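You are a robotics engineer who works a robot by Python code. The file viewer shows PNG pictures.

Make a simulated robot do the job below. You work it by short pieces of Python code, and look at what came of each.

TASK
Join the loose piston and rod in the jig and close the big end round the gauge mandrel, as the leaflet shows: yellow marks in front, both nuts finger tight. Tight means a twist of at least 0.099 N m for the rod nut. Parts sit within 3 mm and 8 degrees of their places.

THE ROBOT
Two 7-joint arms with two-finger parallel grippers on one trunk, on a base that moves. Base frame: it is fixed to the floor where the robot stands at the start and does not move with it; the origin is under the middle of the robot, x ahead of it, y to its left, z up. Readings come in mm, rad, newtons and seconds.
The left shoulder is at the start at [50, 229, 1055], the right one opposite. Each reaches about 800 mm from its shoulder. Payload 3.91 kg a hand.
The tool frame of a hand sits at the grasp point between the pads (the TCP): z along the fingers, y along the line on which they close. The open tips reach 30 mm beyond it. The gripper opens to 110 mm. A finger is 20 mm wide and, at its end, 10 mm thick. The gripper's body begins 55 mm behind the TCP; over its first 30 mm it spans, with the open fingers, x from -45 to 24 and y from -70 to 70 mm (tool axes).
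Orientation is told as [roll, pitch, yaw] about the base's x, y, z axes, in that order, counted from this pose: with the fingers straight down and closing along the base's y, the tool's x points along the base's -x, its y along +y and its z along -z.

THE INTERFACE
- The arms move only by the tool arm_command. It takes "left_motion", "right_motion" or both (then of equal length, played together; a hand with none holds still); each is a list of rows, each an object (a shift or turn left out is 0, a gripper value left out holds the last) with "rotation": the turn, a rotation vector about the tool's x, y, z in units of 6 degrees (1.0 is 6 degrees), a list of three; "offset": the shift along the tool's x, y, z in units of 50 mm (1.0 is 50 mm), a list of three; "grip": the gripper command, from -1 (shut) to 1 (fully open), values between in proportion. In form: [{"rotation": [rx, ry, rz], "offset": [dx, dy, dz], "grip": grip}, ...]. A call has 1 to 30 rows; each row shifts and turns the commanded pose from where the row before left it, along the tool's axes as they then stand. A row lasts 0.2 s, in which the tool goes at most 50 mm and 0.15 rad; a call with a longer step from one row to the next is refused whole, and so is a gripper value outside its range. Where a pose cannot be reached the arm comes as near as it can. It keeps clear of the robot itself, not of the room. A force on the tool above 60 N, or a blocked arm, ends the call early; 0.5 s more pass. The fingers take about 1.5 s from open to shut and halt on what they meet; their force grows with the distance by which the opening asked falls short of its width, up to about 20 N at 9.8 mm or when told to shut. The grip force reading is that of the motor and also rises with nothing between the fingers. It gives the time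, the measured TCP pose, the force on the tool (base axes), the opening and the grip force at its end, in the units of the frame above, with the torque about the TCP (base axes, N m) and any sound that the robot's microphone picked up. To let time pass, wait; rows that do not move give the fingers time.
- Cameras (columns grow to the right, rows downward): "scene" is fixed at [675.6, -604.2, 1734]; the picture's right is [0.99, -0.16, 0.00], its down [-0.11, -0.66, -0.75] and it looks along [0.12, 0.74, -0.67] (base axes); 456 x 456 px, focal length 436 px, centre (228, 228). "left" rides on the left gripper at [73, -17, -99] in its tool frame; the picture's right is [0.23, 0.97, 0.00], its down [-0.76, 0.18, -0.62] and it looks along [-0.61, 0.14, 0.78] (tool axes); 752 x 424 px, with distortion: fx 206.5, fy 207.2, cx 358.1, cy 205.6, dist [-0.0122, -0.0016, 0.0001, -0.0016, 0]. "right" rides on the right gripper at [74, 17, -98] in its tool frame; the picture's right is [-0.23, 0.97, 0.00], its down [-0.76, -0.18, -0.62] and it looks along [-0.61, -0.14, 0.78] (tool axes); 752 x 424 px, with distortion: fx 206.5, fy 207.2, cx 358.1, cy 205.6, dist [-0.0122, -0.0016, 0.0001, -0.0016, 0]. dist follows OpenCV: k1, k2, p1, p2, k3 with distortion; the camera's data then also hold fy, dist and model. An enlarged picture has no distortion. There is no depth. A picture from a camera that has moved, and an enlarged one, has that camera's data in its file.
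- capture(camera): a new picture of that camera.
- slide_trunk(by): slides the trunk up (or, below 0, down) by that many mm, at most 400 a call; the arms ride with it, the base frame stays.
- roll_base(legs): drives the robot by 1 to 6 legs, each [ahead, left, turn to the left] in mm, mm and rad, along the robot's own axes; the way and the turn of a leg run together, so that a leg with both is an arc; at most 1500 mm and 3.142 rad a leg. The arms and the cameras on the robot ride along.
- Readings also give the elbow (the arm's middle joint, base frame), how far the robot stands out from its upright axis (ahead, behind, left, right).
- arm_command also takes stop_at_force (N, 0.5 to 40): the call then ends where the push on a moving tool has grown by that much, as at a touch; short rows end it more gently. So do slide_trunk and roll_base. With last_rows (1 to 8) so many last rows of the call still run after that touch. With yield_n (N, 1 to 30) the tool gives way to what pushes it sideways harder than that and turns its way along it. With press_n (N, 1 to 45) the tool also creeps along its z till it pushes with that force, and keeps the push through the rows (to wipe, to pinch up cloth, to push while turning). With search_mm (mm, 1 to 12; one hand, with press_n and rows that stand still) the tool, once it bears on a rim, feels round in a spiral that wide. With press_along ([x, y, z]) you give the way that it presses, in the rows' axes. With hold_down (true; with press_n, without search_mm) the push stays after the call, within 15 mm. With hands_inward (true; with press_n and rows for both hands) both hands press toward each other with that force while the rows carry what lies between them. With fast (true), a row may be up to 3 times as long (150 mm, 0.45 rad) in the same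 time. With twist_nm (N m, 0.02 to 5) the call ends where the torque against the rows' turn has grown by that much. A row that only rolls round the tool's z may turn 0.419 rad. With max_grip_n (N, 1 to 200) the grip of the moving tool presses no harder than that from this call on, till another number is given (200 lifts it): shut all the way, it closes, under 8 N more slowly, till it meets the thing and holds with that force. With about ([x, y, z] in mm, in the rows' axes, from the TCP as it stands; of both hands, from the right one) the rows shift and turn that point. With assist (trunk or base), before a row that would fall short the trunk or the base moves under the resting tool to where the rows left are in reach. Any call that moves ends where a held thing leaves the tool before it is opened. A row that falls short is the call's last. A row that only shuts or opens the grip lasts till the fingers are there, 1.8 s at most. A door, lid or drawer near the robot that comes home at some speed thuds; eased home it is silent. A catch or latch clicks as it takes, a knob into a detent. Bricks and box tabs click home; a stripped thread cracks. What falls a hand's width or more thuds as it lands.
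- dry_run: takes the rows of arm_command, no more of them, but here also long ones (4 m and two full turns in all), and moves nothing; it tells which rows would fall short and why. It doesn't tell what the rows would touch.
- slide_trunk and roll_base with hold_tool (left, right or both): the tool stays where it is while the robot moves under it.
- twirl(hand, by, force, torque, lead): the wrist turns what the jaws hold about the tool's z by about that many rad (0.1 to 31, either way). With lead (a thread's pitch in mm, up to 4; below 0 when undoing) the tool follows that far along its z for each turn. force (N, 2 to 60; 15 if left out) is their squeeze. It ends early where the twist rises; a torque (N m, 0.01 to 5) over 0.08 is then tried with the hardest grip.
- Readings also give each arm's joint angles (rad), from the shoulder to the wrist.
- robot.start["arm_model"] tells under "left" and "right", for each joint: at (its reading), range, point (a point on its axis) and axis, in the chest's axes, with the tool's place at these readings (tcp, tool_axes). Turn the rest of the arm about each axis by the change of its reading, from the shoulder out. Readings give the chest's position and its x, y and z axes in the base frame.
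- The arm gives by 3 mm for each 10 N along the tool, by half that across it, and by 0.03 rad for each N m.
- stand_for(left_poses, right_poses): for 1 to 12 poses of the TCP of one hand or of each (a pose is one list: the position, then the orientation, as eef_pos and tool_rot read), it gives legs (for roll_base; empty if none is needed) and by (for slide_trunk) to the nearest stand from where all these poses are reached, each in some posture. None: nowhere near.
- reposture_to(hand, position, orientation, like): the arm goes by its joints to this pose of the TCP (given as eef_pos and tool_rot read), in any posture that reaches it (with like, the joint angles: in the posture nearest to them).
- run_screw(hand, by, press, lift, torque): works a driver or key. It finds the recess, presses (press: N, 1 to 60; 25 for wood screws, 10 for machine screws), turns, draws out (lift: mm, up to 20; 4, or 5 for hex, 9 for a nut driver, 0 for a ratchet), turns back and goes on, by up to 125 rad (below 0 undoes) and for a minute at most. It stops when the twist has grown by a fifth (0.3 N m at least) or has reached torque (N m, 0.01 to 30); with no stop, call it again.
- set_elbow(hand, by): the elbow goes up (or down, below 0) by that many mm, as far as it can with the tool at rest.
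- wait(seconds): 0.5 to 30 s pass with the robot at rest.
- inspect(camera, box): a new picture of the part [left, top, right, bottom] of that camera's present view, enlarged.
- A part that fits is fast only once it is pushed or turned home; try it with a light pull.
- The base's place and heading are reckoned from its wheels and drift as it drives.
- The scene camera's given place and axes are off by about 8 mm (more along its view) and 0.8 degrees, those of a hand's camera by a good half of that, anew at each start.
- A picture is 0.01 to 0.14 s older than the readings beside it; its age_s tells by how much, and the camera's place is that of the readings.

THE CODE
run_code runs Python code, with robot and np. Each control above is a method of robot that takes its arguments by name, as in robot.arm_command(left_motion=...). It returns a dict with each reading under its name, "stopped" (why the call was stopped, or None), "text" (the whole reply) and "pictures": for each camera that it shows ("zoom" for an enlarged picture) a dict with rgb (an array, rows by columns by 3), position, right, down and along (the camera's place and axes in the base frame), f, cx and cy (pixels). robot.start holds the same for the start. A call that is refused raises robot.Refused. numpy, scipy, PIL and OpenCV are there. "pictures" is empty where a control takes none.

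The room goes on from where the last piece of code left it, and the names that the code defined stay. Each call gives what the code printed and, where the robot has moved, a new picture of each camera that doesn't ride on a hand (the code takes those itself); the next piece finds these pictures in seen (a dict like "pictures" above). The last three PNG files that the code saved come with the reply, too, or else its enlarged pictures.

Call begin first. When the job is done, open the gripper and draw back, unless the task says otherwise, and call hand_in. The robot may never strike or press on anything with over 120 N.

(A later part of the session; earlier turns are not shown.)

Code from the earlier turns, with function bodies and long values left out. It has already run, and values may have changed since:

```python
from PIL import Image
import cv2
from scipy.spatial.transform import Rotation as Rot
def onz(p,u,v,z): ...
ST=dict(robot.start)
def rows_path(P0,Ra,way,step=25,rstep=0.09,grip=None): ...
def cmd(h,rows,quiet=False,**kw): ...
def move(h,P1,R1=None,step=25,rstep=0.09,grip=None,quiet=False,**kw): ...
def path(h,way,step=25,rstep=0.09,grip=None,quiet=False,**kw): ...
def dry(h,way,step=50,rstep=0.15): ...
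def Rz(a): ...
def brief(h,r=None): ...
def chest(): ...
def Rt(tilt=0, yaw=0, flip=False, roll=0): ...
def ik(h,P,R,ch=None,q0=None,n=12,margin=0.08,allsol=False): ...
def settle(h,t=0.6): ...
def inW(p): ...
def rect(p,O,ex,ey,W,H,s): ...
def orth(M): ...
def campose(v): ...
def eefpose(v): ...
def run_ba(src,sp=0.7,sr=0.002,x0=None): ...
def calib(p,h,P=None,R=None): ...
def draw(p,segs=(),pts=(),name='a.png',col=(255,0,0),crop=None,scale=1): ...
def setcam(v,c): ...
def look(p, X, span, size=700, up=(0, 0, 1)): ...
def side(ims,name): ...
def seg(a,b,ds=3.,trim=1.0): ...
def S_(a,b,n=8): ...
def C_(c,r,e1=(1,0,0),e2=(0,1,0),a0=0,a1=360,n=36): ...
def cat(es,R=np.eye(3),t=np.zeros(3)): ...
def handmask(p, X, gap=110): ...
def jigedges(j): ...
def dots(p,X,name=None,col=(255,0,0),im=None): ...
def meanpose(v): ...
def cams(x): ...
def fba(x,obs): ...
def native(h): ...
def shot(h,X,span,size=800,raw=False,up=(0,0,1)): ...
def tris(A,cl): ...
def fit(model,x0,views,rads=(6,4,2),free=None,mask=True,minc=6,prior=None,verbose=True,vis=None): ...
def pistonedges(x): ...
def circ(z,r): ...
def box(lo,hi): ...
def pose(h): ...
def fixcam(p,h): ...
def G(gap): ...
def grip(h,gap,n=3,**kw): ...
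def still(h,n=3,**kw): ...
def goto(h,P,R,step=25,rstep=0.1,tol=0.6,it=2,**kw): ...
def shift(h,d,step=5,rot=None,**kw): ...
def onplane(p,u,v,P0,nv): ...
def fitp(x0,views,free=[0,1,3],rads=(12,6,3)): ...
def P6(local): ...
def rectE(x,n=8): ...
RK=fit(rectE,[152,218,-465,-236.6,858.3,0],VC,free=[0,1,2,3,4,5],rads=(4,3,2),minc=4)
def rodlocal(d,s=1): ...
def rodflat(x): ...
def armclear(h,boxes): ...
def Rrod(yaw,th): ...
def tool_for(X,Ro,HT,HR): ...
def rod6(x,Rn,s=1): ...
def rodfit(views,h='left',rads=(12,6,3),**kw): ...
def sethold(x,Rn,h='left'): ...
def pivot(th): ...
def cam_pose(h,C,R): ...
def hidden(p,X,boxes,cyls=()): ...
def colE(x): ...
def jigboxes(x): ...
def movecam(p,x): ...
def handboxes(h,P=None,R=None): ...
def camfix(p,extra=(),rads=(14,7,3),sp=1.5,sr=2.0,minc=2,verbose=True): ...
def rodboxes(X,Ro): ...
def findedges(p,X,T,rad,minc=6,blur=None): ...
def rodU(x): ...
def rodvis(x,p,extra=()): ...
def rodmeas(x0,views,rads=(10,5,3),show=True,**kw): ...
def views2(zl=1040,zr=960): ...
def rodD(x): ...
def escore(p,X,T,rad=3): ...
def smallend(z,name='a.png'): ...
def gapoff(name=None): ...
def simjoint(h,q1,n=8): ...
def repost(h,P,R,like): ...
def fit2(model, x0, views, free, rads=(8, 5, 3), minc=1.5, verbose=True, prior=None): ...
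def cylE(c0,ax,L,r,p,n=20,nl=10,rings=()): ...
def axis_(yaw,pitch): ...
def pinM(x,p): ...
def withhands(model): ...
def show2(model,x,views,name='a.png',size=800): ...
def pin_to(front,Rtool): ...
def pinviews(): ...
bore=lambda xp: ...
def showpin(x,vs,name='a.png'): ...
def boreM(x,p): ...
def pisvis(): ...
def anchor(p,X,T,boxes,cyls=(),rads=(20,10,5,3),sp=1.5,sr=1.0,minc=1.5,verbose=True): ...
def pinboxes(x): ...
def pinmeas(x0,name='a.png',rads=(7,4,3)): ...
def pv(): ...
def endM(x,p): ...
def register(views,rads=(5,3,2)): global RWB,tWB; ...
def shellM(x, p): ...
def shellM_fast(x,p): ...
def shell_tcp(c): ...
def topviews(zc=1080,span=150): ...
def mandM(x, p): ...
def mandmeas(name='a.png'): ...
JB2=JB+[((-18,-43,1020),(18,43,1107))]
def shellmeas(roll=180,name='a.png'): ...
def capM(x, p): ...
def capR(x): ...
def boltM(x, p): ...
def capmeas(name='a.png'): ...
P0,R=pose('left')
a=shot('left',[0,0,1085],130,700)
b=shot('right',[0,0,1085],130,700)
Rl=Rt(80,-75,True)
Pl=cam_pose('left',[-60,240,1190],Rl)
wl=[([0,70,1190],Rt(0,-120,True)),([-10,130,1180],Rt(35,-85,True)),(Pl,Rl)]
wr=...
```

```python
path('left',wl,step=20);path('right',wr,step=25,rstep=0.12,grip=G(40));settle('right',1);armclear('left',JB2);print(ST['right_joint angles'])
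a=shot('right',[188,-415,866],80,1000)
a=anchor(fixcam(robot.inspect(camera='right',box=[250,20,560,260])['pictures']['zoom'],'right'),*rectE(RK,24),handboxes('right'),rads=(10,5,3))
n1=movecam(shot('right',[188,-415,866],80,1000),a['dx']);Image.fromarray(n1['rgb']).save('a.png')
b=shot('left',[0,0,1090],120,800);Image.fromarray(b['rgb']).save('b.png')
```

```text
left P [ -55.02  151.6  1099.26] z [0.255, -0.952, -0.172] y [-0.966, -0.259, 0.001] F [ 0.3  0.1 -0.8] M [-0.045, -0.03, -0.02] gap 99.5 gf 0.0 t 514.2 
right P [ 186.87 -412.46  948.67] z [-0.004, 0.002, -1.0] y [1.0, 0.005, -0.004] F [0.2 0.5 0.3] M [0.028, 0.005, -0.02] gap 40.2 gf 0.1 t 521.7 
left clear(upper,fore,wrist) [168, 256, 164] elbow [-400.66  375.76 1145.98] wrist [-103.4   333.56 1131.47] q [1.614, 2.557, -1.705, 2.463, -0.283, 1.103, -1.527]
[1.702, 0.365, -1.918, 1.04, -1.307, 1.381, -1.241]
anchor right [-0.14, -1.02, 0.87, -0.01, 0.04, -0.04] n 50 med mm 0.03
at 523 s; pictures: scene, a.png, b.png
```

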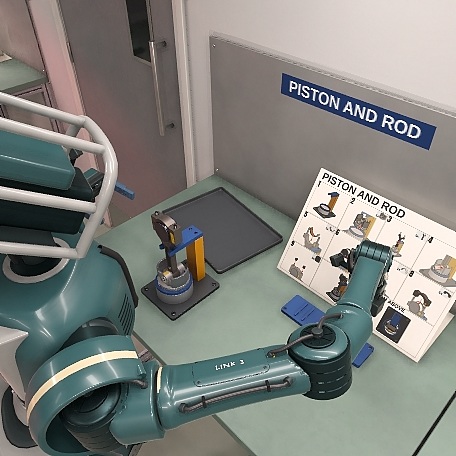

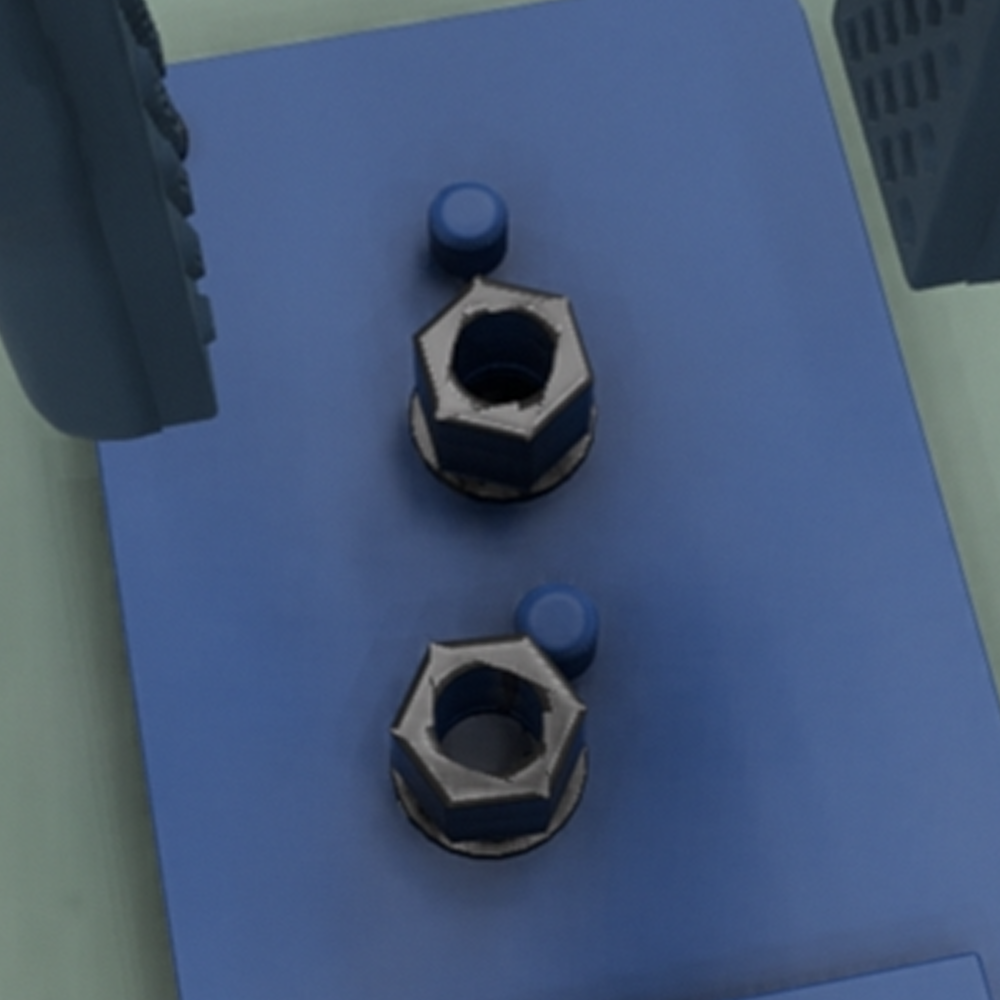

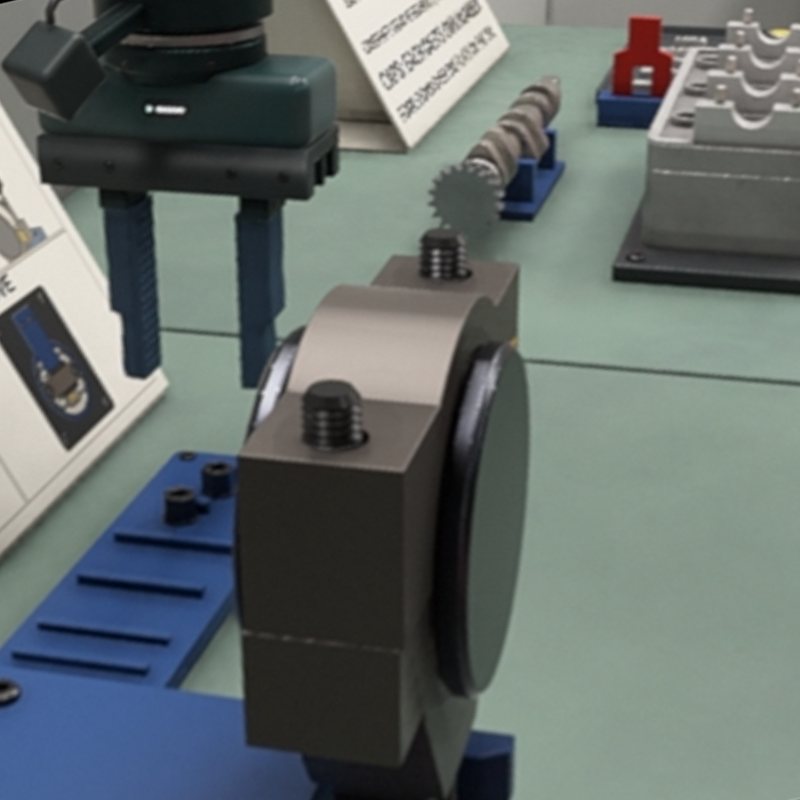

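```python
import inspect as _ins
c1=[(434,645),(526,637),(585,709),(548,796),(452,801),(393,730)]
c2=[(478,279),(567,297),(594,378),(531,438),(438,417),(416,339)]
for nm,c in (('nut1',c1),('nut2',c2)):
    P=np.array([onz(n1,u,v,871.5) for u,v in c])
    ctr=P.mean(0)
    d=P-ctr
    print(nm,ctr.round(2),'r',np.hypot(d[:,0],d[:,1]).round(2),'ang',np.degrees(np.arctan2(d[:,1],d[:,0])).round(1))
print('pegs',onz(n1,558,615,866),onz(n1,468,213,866))
```

```text
nut1 [ 192.44 -396.76  871.5 ] r [7.28 7.11 7.25 7.41 6.97 7.33] ang [ -65.4 -124.   175.1  114.9   55.2   -4.4]
nut2 [ 185.52 -426.17  871.5 ] r [7.33 7.42 7.39 7.35 7.38 7.24] ang [ -84.5 -144.4  154.7   95.7   33.8  -24.2]
pegs [ 185.18 -405.85  866.  ] [ 185.37 -442.55  866.  ]
at 523 s; pictures: none, as the robot has not moved
```

```python
settle(h='right',t=0.5);brief('right');brief('left')
a=shot('right',[188,-412,865],90,900)
nv=native('right')
Image.fromarray(a['rgb']).save('a.png');Image.fromarray(cv2.resize(nv['rgb'],None,fx=1.5,fy=1.5)).save('b.png')
print(a['position'])
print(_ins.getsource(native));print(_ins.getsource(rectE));print(RK)
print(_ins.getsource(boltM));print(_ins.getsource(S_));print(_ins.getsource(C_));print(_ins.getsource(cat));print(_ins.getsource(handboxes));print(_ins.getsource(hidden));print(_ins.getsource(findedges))
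```

```text
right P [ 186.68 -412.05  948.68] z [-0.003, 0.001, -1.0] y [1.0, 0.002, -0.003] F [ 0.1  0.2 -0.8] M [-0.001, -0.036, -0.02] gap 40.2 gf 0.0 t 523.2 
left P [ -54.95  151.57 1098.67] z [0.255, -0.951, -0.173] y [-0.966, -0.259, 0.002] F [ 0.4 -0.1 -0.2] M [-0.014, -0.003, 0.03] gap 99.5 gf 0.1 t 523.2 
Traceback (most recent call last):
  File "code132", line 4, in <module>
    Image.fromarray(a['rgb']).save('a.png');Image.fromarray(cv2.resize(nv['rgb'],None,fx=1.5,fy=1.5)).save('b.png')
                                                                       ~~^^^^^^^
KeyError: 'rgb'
at 523 s; pictures: scene, a.png
```

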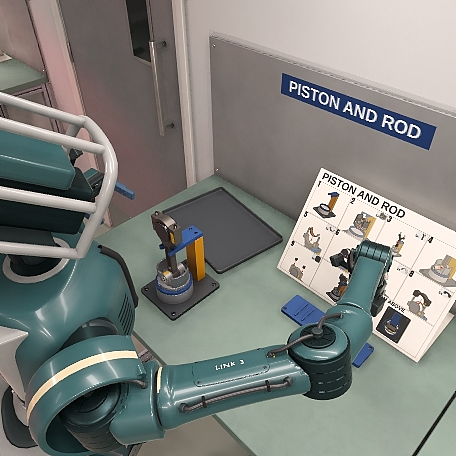

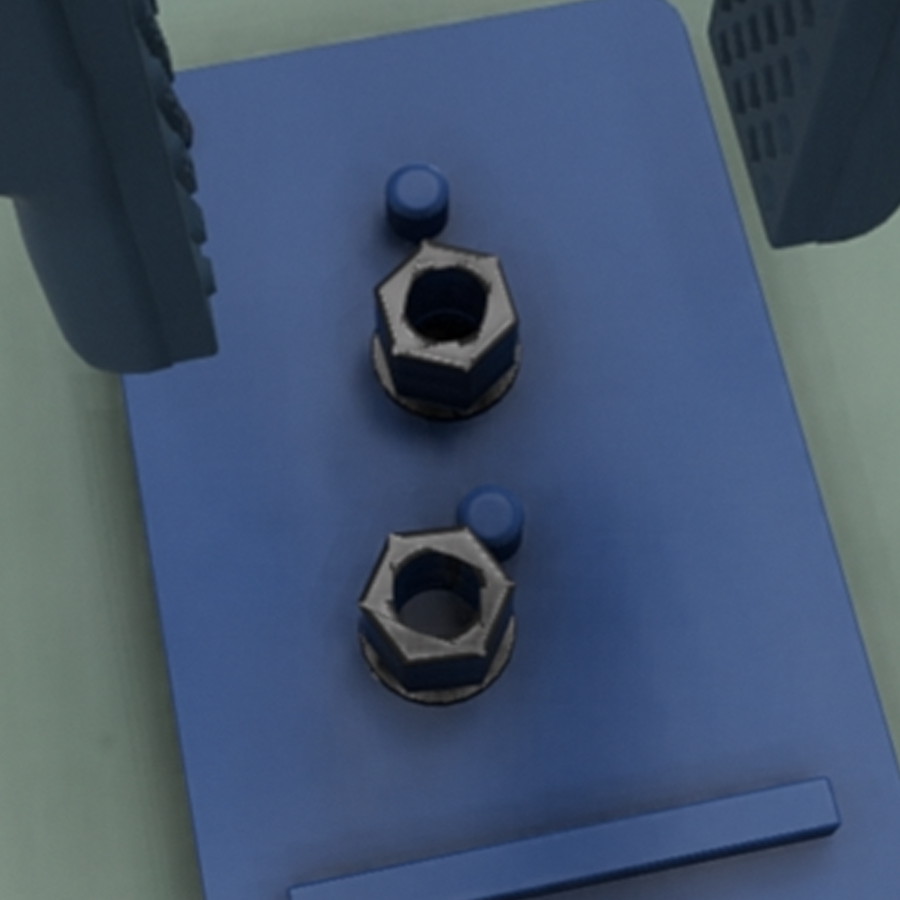

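```python
def nutM(x,p):
    # x: centre of top (3), yaw of a flat's normal (deg), AF, height, flange r, lean about u, lean about v (deg)
    R=Rot.from_rotvec(np.radians([x[7],x[8],0])).as_matrix()@Rz(np.radians(x[3]));rc=x[4]/np.sqrt(3);H=x[5]
    o=R.T@(p['position']-np.array(x[:3]))
    c=[np.array([rc*np.cos(np.radians(30+60*k)),rc*np.sin(np.radians(30+60*k)),0]) for k in range(6)]
    es=[];vis=[]
    for k in range(6):
        es.append(S_(c[k-1],c[k],6));n=np.array([np.cos(np.radians(60*k)),np.sin(np.radians(60*k)),0])
        vis+=[bool(o[2]>0 or o@n>x[4]/2)]*6
    for k in range(6):
        n0=np.array([np.cos(np.radians(60*k)),np.sin(np.radians(60*k)),0]);n1_=np.array([np.cos(np.radians(60*k+60)),np.sin(np.radians(60*k+60)),0])
        es.append(S_(c[k]+[0,0,-0.5],c[k]+[0,0,-H+3],5));vis+=[bool((o@n0>x[4]/2)!=(o@n1_>x[4]/2))]*5
    e=C_((0,0,-H),x[6],n=36);es.append(e);vis+=list((e[0][:,:2]@o[:2])>0.15*x[6]*np.hypot(*o[:2]))
    X,T=cat(es,R,np.array(x[:3],float));return X,T,np.array(vis)
RN2=Rt(0,95.2,True)
r=goto('right',[185.6,-425.4,907],RN2,step=12)
p=shot('right',[185,-415,860],150,1000)
hb=handboxes('right')
X,T=rectE(RK,14)
pa=anchor(p,X,T,hb)
q=shot('right',[185.5,-426.2,866],45,900);qa=movecam(q,pa['dx'])
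x2=fit2(withhands(nutM),[185.5,-426.2,871.5,5.2,12.8,12,7.5,0,0],[qa],[0,1,3,4,5,6],rads=(25,12,6))
x2r=fit2(withhands(nutM),list(x2),[q],[0,1,3,4,5,6],rads=(25,12,6))
Xn,Tn,v=nutM(x2,qa)
side([dots(qa,Xn[v])],'a.png');side([dots(pa,X[pa['used']])],'b.png')
```

```text
right P [ 185.36 -424.99  906.58] z [0.002, 0.002, -1.0] y [0.996, 0.092, 0.002] F [0.3 0.1 1. ] M [0.011, 0.016, -0.04] gap 40.2 gf 0.0 t 527.0 
anchor right [-0.47, -1.59, 0.52, -0.09, 0.0, -0.09] n 24 med mm 0.02
fit [185.58, -426.08, 871.5, 3.99, 11.96, 10.79, 7.61, 0.0, 0.0] n 57 med 0.78
fit [185.67, -424.97, 871.5, 4.29, 11.35, 12.74, 6.95, 0.0, 0.0] n 49 med 1.24
at 527 s; pictures: scene, a.png, b.png
```

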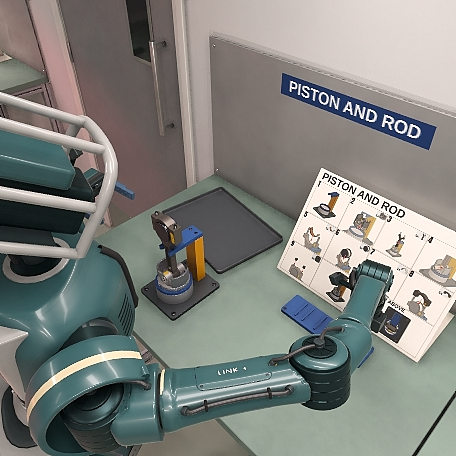

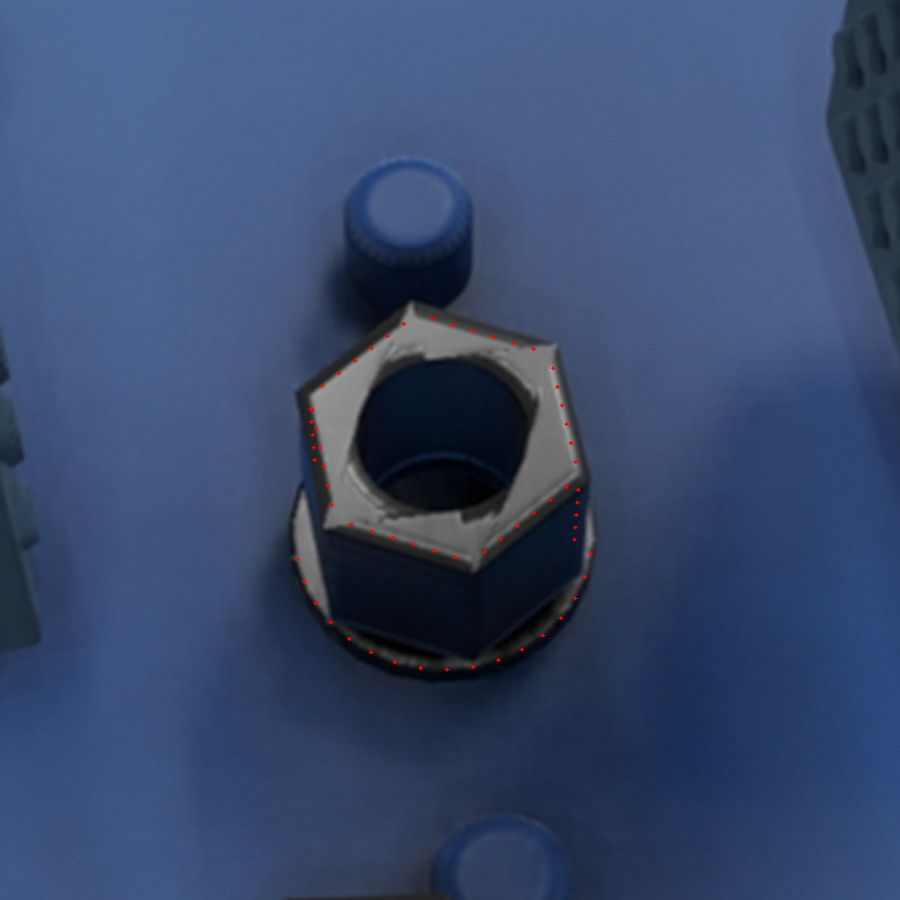

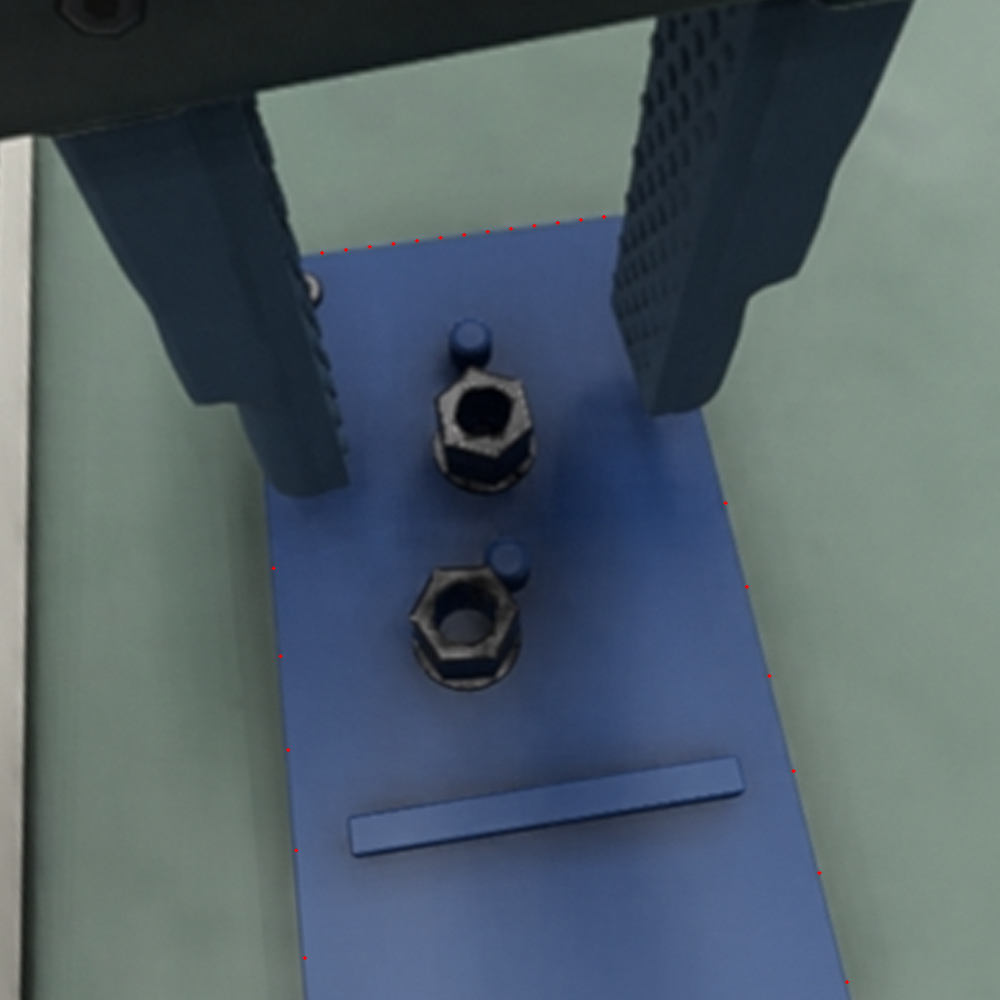

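```python
grip('right',28)
P,R=pose('right')
RN2=Rt(0,94.3,True)
r=move('right',P+np.array([0.7,0.5,-11.3]),RN2,step=2,stop_at_force=4)
settle('right',0.5);brief('right')
def nutlook(x0,span=150):
    p=shot('right',[185,-415,860],span,1000);X,T=rectE(RK,20)
    pa=anchor(p,X,T,handboxes('right'))
    q=shot('right',np.array(x0[:3])-[0,0,5],45,900);qa=movecam(q,pa['dx'])
    x=fit2(withhands(nutM),x0,[qa],[0,1,3,5],rads=(25,12,6))
    P,R=pose('right');Pa=P+pa['dx'][:3]
    print('TCP actual',Pa.round(2),'nut-TCP',(x[:3]-Pa).round(2),'tool',(R.T@(x[:3]-Pa)).round(2))
    Xn,Tn,v=nutM(x,qa)
    side([dots(qa,Xn[v])],'a.png');side([dots(pa,X[pa['used']])],'b.png')
    return x,Pa
xx,Pa=nutlook([185.58,-426.08,871.5,4,11.96,10.8,7.6,0,0])
```

```text
right P [ 185.33 -425.43  906.5 ] z [-0.001, -0.002, -1.0] y [0.996, 0.09, -0.001] F [-0.3 -0.2 -0.3] M [-0.016, 0.011, 0.01] gap 28.3 gf 0.1 t 528.3 
right P [ 186.05 -424.18  894.08] z [-0.002, -0.002, -1.0] y [0.997, 0.074, -0.002] F [-0.3 -0.3 -0.6] M [0.017, 0.025, -0.01] gap 28.3 gf 0.0 t 529.9 
right P [ 186.08 -424.14  894.18] z [-0.002, -0.001, -1.0] y [0.997, 0.074, -0.002] F [-0.4 -0.9  0.7] M [-0.011, 0.02, -0.02] gap 28.3 gf 0.1 t 530.4 
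anchor right [-0.22, -1.13, 0.6, -0.07, 0.01, -0.26] n 30 med mm 0.03
fit [185.6, -426.09, 871.5, 4.94, 11.96, 10.77, 7.6, 0.0, 0.0] n 59 med 0.76
TCP actual [ 185.85 -425.27  894.78] nut-TCP [ -0.26  -0.83 -23.28] tool [-0.78 -0.27 23.28]
at 530 s; pictures: scene, a.png, b.png
```

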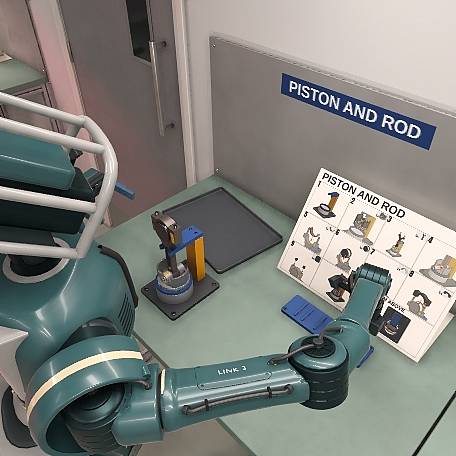

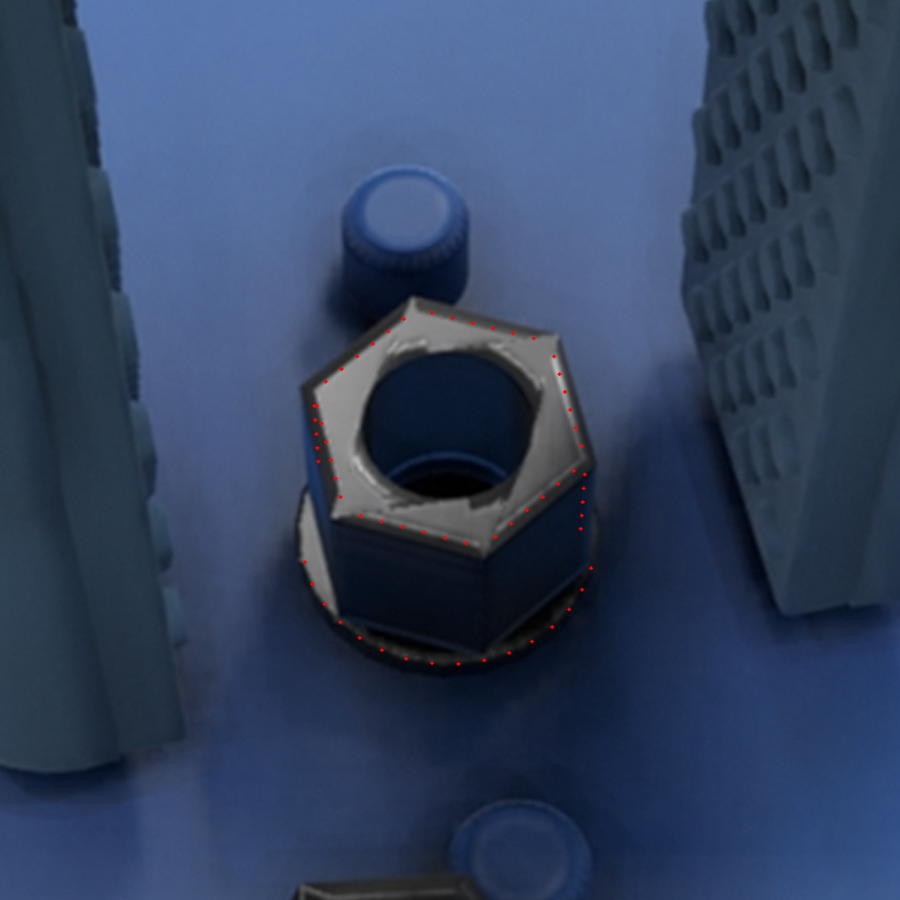

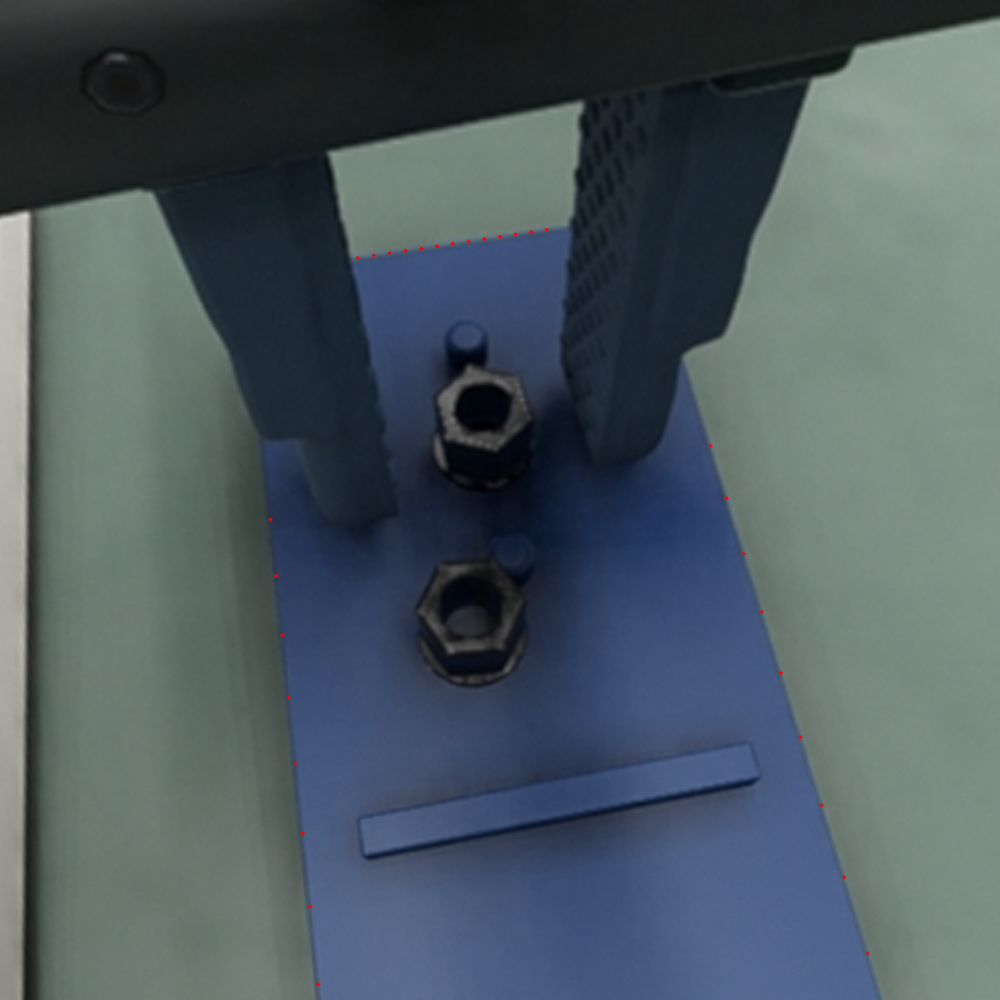

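```python
for it in range(3):
    P,R=pose('right');d=xx[:3]+[0,0,24.2]-Pa
    if abs(d[0])<0.45 and abs(d[1])<0.25 and abs(d[2])<0.5: break
    move('right',P+d,Rt(0,94.8,True),step=1,quiet=True);settle('right',0.5);brief('right')
    xx,Pa=nutlook(list(xx))
```

```text
right P [ 186.35 -425.65  896.1 ] z [-0.001, -0.003, -1.0] y [0.997, 0.082, -0.001] F [ 0.4 -0.4 -0.2] M [-0.055, 0.026, 0.0] gap 28.3 gf 0.1 t 531.5 
anchor right [-0.26, -0.79, 0.12, -0.05, 0.01, -0.24] n 31 med mm 0.02
fit [185.6, -426.02, 871.5, 4.68, 11.96, 10.76, 7.6, 0.0, 0.0] n 60 med 0.74
TCP actual [ 186.1  -426.45  896.22] nut-TCP [ -0.5    0.43 -24.72] tool [ 0.53 -0.44 24.72]
right P [ 185.67 -425.65  895.75] z [0.005, 0.003, -1.0] y [0.997, 0.081, 0.005] F [-0.3 -0.9  0.1] M [-0.006, -0.044, 0.02] gap 28.3 gf 0.0 t 532.5 
anchor right [-0.29, -0.78, 0.39, -0.03, 0.01, -0.19] n 31 med mm 0.03
fit [185.57, -426.05, 871.5, 4.69, 11.96, 10.75, 7.6, 0.0, 0.0] n 60 med 0.86
TCP actual [ 185.39 -426.43  896.14] nut-TCP [  0.19   0.37 -24.64] tool [ 0.29  0.08 24.64]
right P [ 186.09 -424.11  895.55] z [-0.003, 0.004, -1.0] y [0.996, 0.089, -0.003] F [-0.7  0.6 -0.4] M [0.003, -0.014, 0.0] gap 28.3 gf 0.1 t 533.7 
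anchor right [-0.46, -0.83, 0.54, -0.07, 0.03, -0.25] n 30 med mm 0.02
fit [185.54, -426.05, 871.5, 4.68, 11.96, 10.77, 7.6, 0.0, 0.0] n 58 med 0.81
TCP actual [ 185.63 -424.94  896.09] nut-TCP [ -0.09  -1.11 -24.59] tool [-1.19 -0.11 24.58]
at 534 s; pictures: scene, a.png, b.png
```

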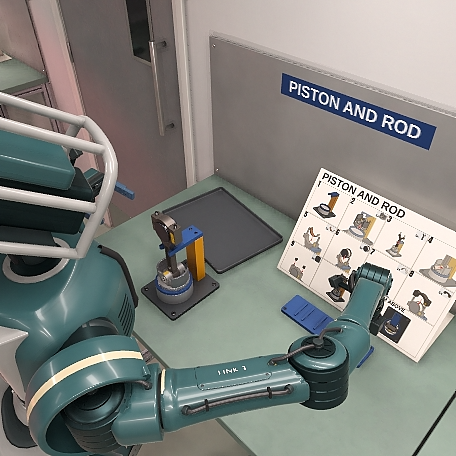

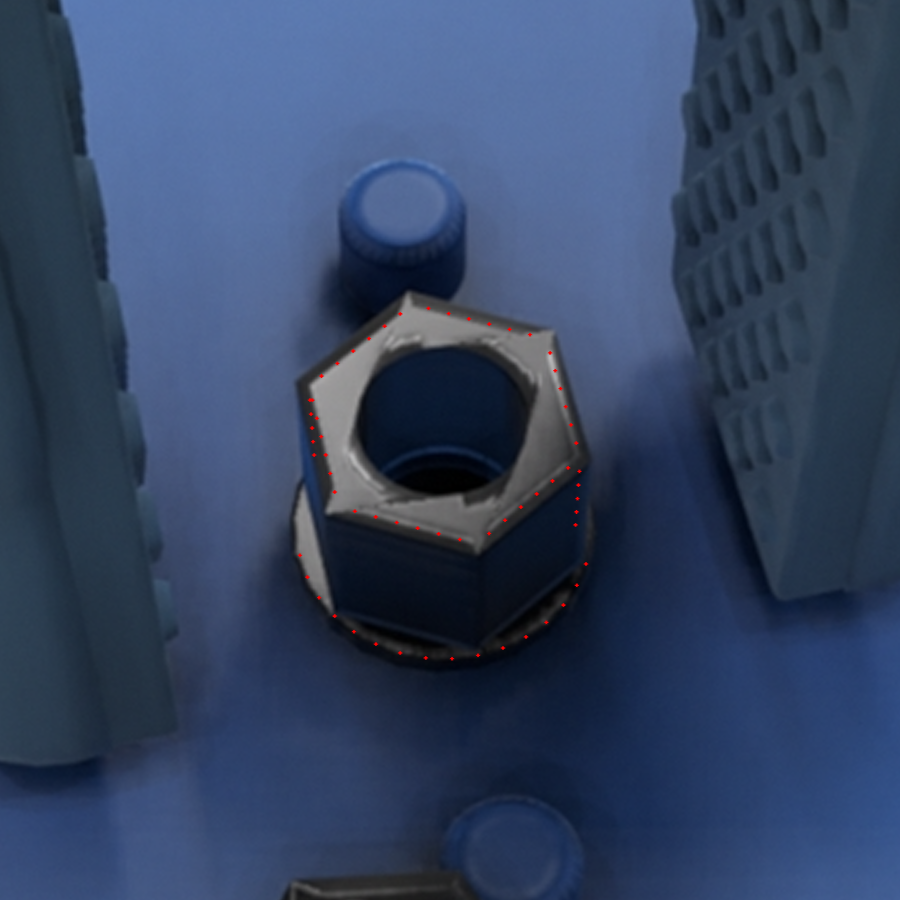

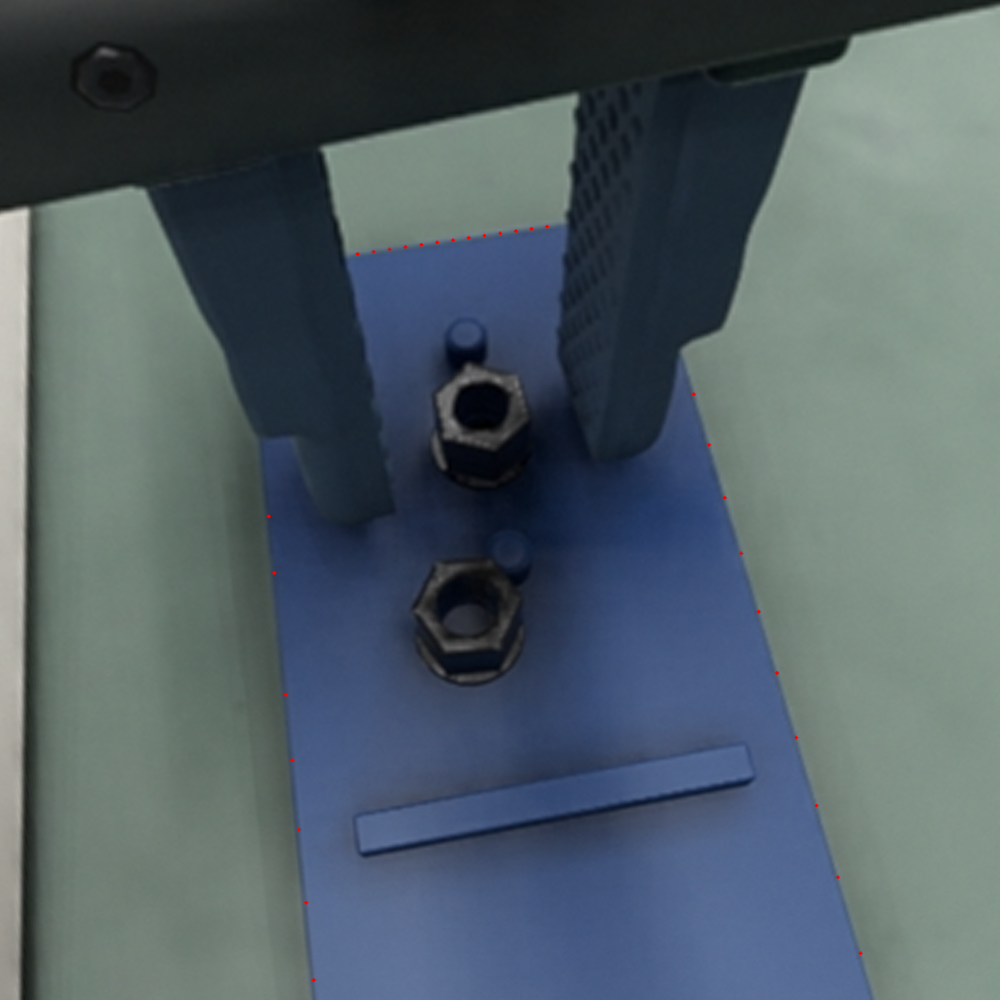

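```python
def toolof(x,Pa):
    P,R=pose('right');return R.T@(x[:3]-Pa)
for it in range(6):
    P,R=pose('right');d=xx[:3]+[0,0,24.2]-Pa;t=toolof(xx,Pa)
    if abs(t[0])<0.35 and abs(t[1])<0.6 and 23.6<t[2]<24.8: break
    move('right',P+0.8*d,Rt(0,94.8,True),step=1,quiet=True);settle('right',0.5)
    xx,Pa=nutlook(list(xx))
t=toolof(xx,Pa);print(t)
if abs(t[0])<0.35 and abs(t[1])<0.6:
    grip('right',17,n=1);grip('right',None,n=3,max_grip_n=200);settle('right',0.5);brief('right')
    xx,Pa=nutlook(list(xx))
```

```text
anchor right [-0.36, -1.55, 0.65, -0.09, 0.0, -0.08] n 29 med mm 0.03
fit [185.58, -426.0, 871.5, 4.88, 11.96, 10.75, 7.6, 0.0, 0.0] n 61 med 0.84
TCP actual [ 186.65 -426.59  895.83] nut-TCP [ -1.07   0.59 -24.33] tool [ 0.59 -0.91 24.34]
anchor right [-0.73, -1.18, 0.53, -0.01, 0.05, -0.08] n 31 med mm 0.04
fit [185.5, -426.09, 871.5, 4.44, 11.96, 10.75, 7.6, 0.0, 0.0] n 59 med 0.78
TCP actual [ 185.21 -426.84  894.91] nut-TCP [  0.29   0.75 -23.41] tool [ 0.81  0.27 23.41]
anchor right [-0.35, -1.66, 0.59, -0.05, 0.02, -0.17] n 31 med mm 0.03
fit [185.45, -426.09, 871.5, 4.52, 11.96, 10.75, 7.6, 0.0, 0.0] n 60 med 0.83
TCP actual [ 185.08 -425.92  895.46] nut-TCP [  0.37  -0.17 -23.96] tool [-0.13  0.29 23.96]
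[-0.13  0.29 23.96]
right P [ 185.43 -424.27  894.87] z [0.003, -0.003, -1.0] y [0.996, 0.087, 0.003] F [-0.3 -0.1  0. ] M [0.019, -0.025, -0.04] gap 17.2 gf 0.1 t 537.4 
right P [ 185.4  -424.31  894.87] z [0.003, -0.003, -1.0] y [0.996, 0.087, 0.003] F [ 0.3 -0.6  0. ] M [0.02, 0.011, -0.02] gap 12.1 gf 19.8 t 538.6 
right P [ 185.4  -424.31  894.87] z [0.003, -0.003, -1.0] y [0.996, 0.087, 0.003] F [ 0.2 -0.5  0.8] M [0.051, 0.038, 0.0] gap 12.1 gf 20.0 t 539.1 
anchor right [-0.4, -1.82, 0.43, 0.0, 0.03, -0.37] n 23 med mm 0.04
fit [185.36, -426.16, 871.5, 5.61, 11.96, 10.67, 7.6, 0.0, 0.0] n 26 med 0.39
TCP actual [ 185.   -426.13  895.31] nut-TCP [  0.36  -0.03 -23.81] tool [ 0.01  0.29 23.81]
at 539 s; pictures: scene, a.png, b.png
```

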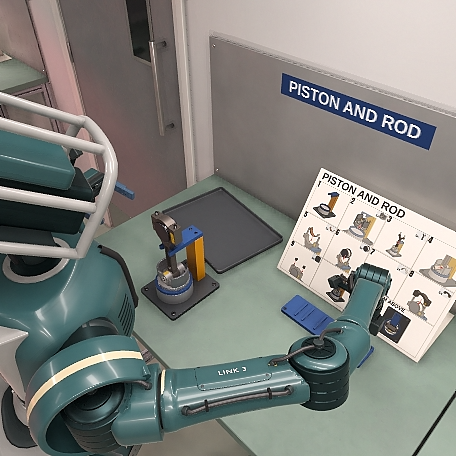

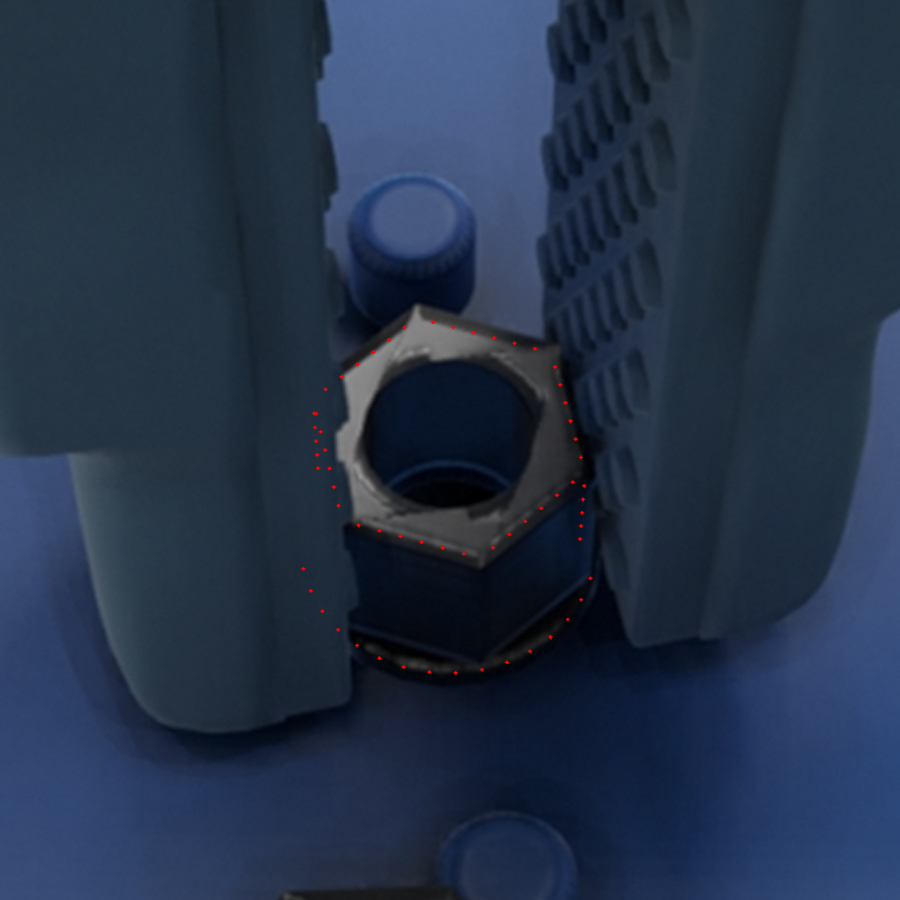

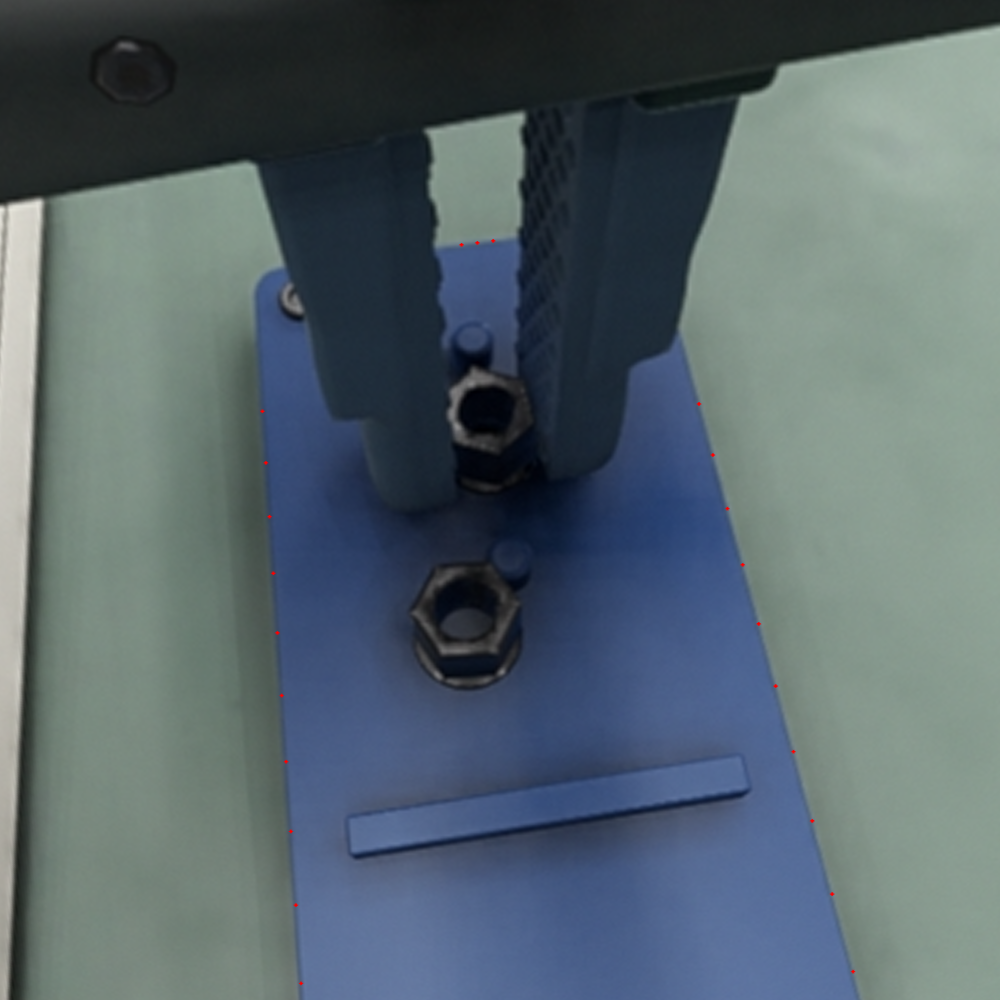

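```python
P,R=pose('right')
r=path('right',[(P+[0,0,20],R)],step=4)
r=path('right',[(P+[0,0,70],R)],step=15)
P,R=pose('right')
q=shot('right',P+R@np.array([0,0,29]),45,900);side([q],'a.png')
RJ=Rt(0,180,True)
dry('right',[([170,-330,1060],Rt(0,110,True)),([60,-150,1175],Rt(0,150,True)),([0.5,-32.5,1175],RJ),([0.5,-32.5,1130],RJ)])
for yaw in (0,90,180):
    print(yaw,ik('right',[0.5,-32.5,1140],Rt(0,yaw,True),n=1))
```

```text
right P [ 184.49 -424.47  916.32] z [0.004, -0.003, -1.0] y [0.996, 0.087, 0.003] F [ 0.9 -0.6  1.1] M [0.015, 0.039, 0.0] gap 12.1 gf 20.0 t 540.5 
right P [ 184.94 -424.34  965.32] z [0.004, -0.003, -1.0] y [0.996, 0.088, 0.004] F [ 0.5  0.  -0.7] M [0.013, -0.034, 0.02] gap 12.1 gf 19.6 t 541.6 
every row is in reach
0 (0, np.float64(2.7608347135624762), array([ 2.38, -0.19, -1.79,  1.45, -0.71,  1.37,  1.16]))
90 (0, np.float64(1.4429794060003096), array([ 2.21, -0.17, -1.62,  1.45, -0.92,  1.5 , -0.29]))
180 (0, np.float64(1.027727947293798), array([ 2.03, -0.18, -1.45,  1.45, -1.12,  1.66, -1.76]))
at 542 s; pictures: scene, a.png
```

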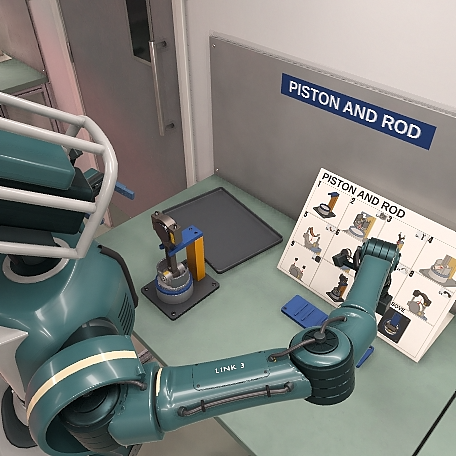

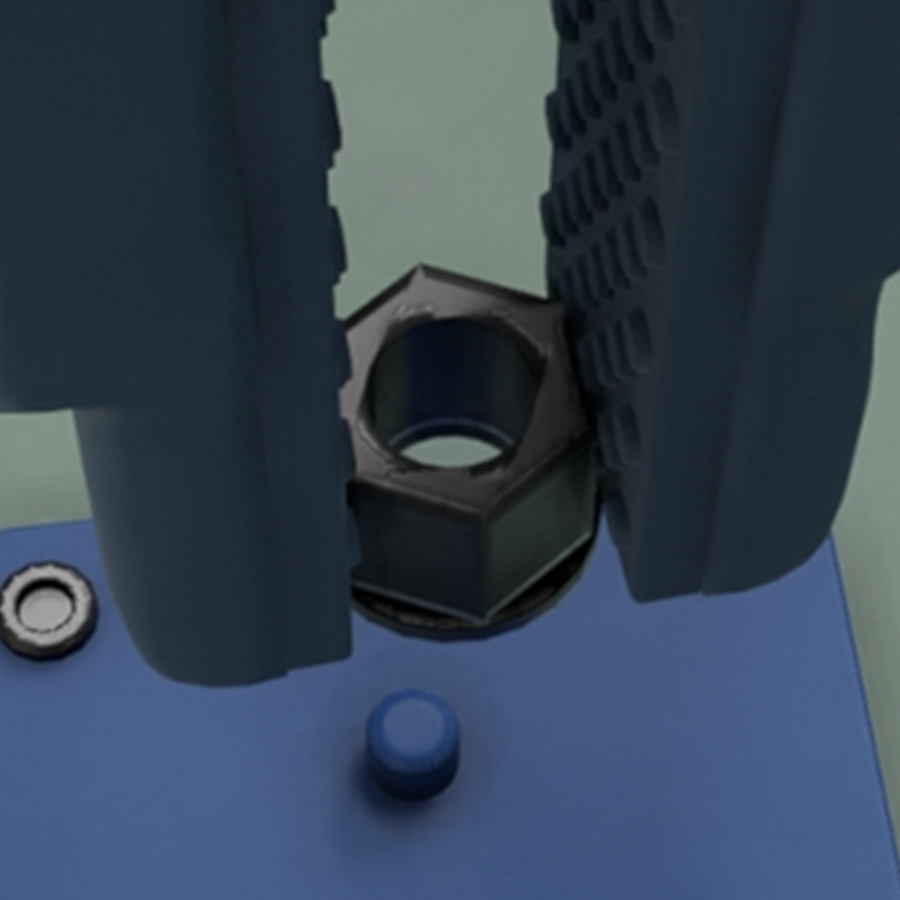

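```python
LEAN=Rot.from_rotvec([-0.007,0,0]).as_matrix()
RJ=LEAN@Rt(0,180,True);print(RJ[:,2])
r=path('right',[([170,-330,1060],Rt(0,110,True)),([60,-150,1175],Rt(0,150,True)),([0.5,-32.2,1175],RJ)],step=22,rstep=0.08)
r=goto('right',[0.5,-32.2,1150],RJ,step=6)
print(ST['right_joint angles']);armclear('right',JB2);brief('left')
a=shot('right',[0.5,-32.5,1110],60,800);b=shot('left',[0.5,-32.5,1112],60,800)
side([a,b],'a.png')
a2=shot('right',[0.5,-10,1080],220,800);b2=shot('left',[0.5,-10,1080],220,800)
side([a2,b2],'b.png')
```

```text
[ 0.   -0.01 -1.  ]
right P [   2.97  -32.34 1175.45] z [-0.006, -0.003, -1.0] y [0.006, 1.0, -0.003] F [0.3 0.9 0.3] M [-0.025, -0.019, -0.02] gap 12.1 gf 20.2 t 546.9 
right P [   0.08  -32.1  1150.89] z [-0.001, -0.007, -1.0] y [-0.003, 1.0, -0.007] F [0.2 0.2 0.8] M [-0.011, -0.016, 0.01] gap 12.1 gf 19.9 t 550.6 
[2.084, -0.18, -1.461, 1.421, -1.072, 1.656, -1.791]
right clear(upper,fore,wrist) [288, 183, 94] elbow [ -80.48 -317.97 1307.07] wrist [   0.91  -30.48 1340.58] q [2.084, -0.18, -1.461, 1.421, -1.072, 1.656, -1.791]
left P [ -55.02  152.65 1097.9 ] z [0.257, -0.951, -0.173] y [-0.965, -0.261, 0.002] F [-0.9  0.1 -0.3] M [-0.014, -0.003, 0.01] gap 99.5 gf 0.1 t 550.6
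at 551 s; pictures: scene, a.png, b.png
```

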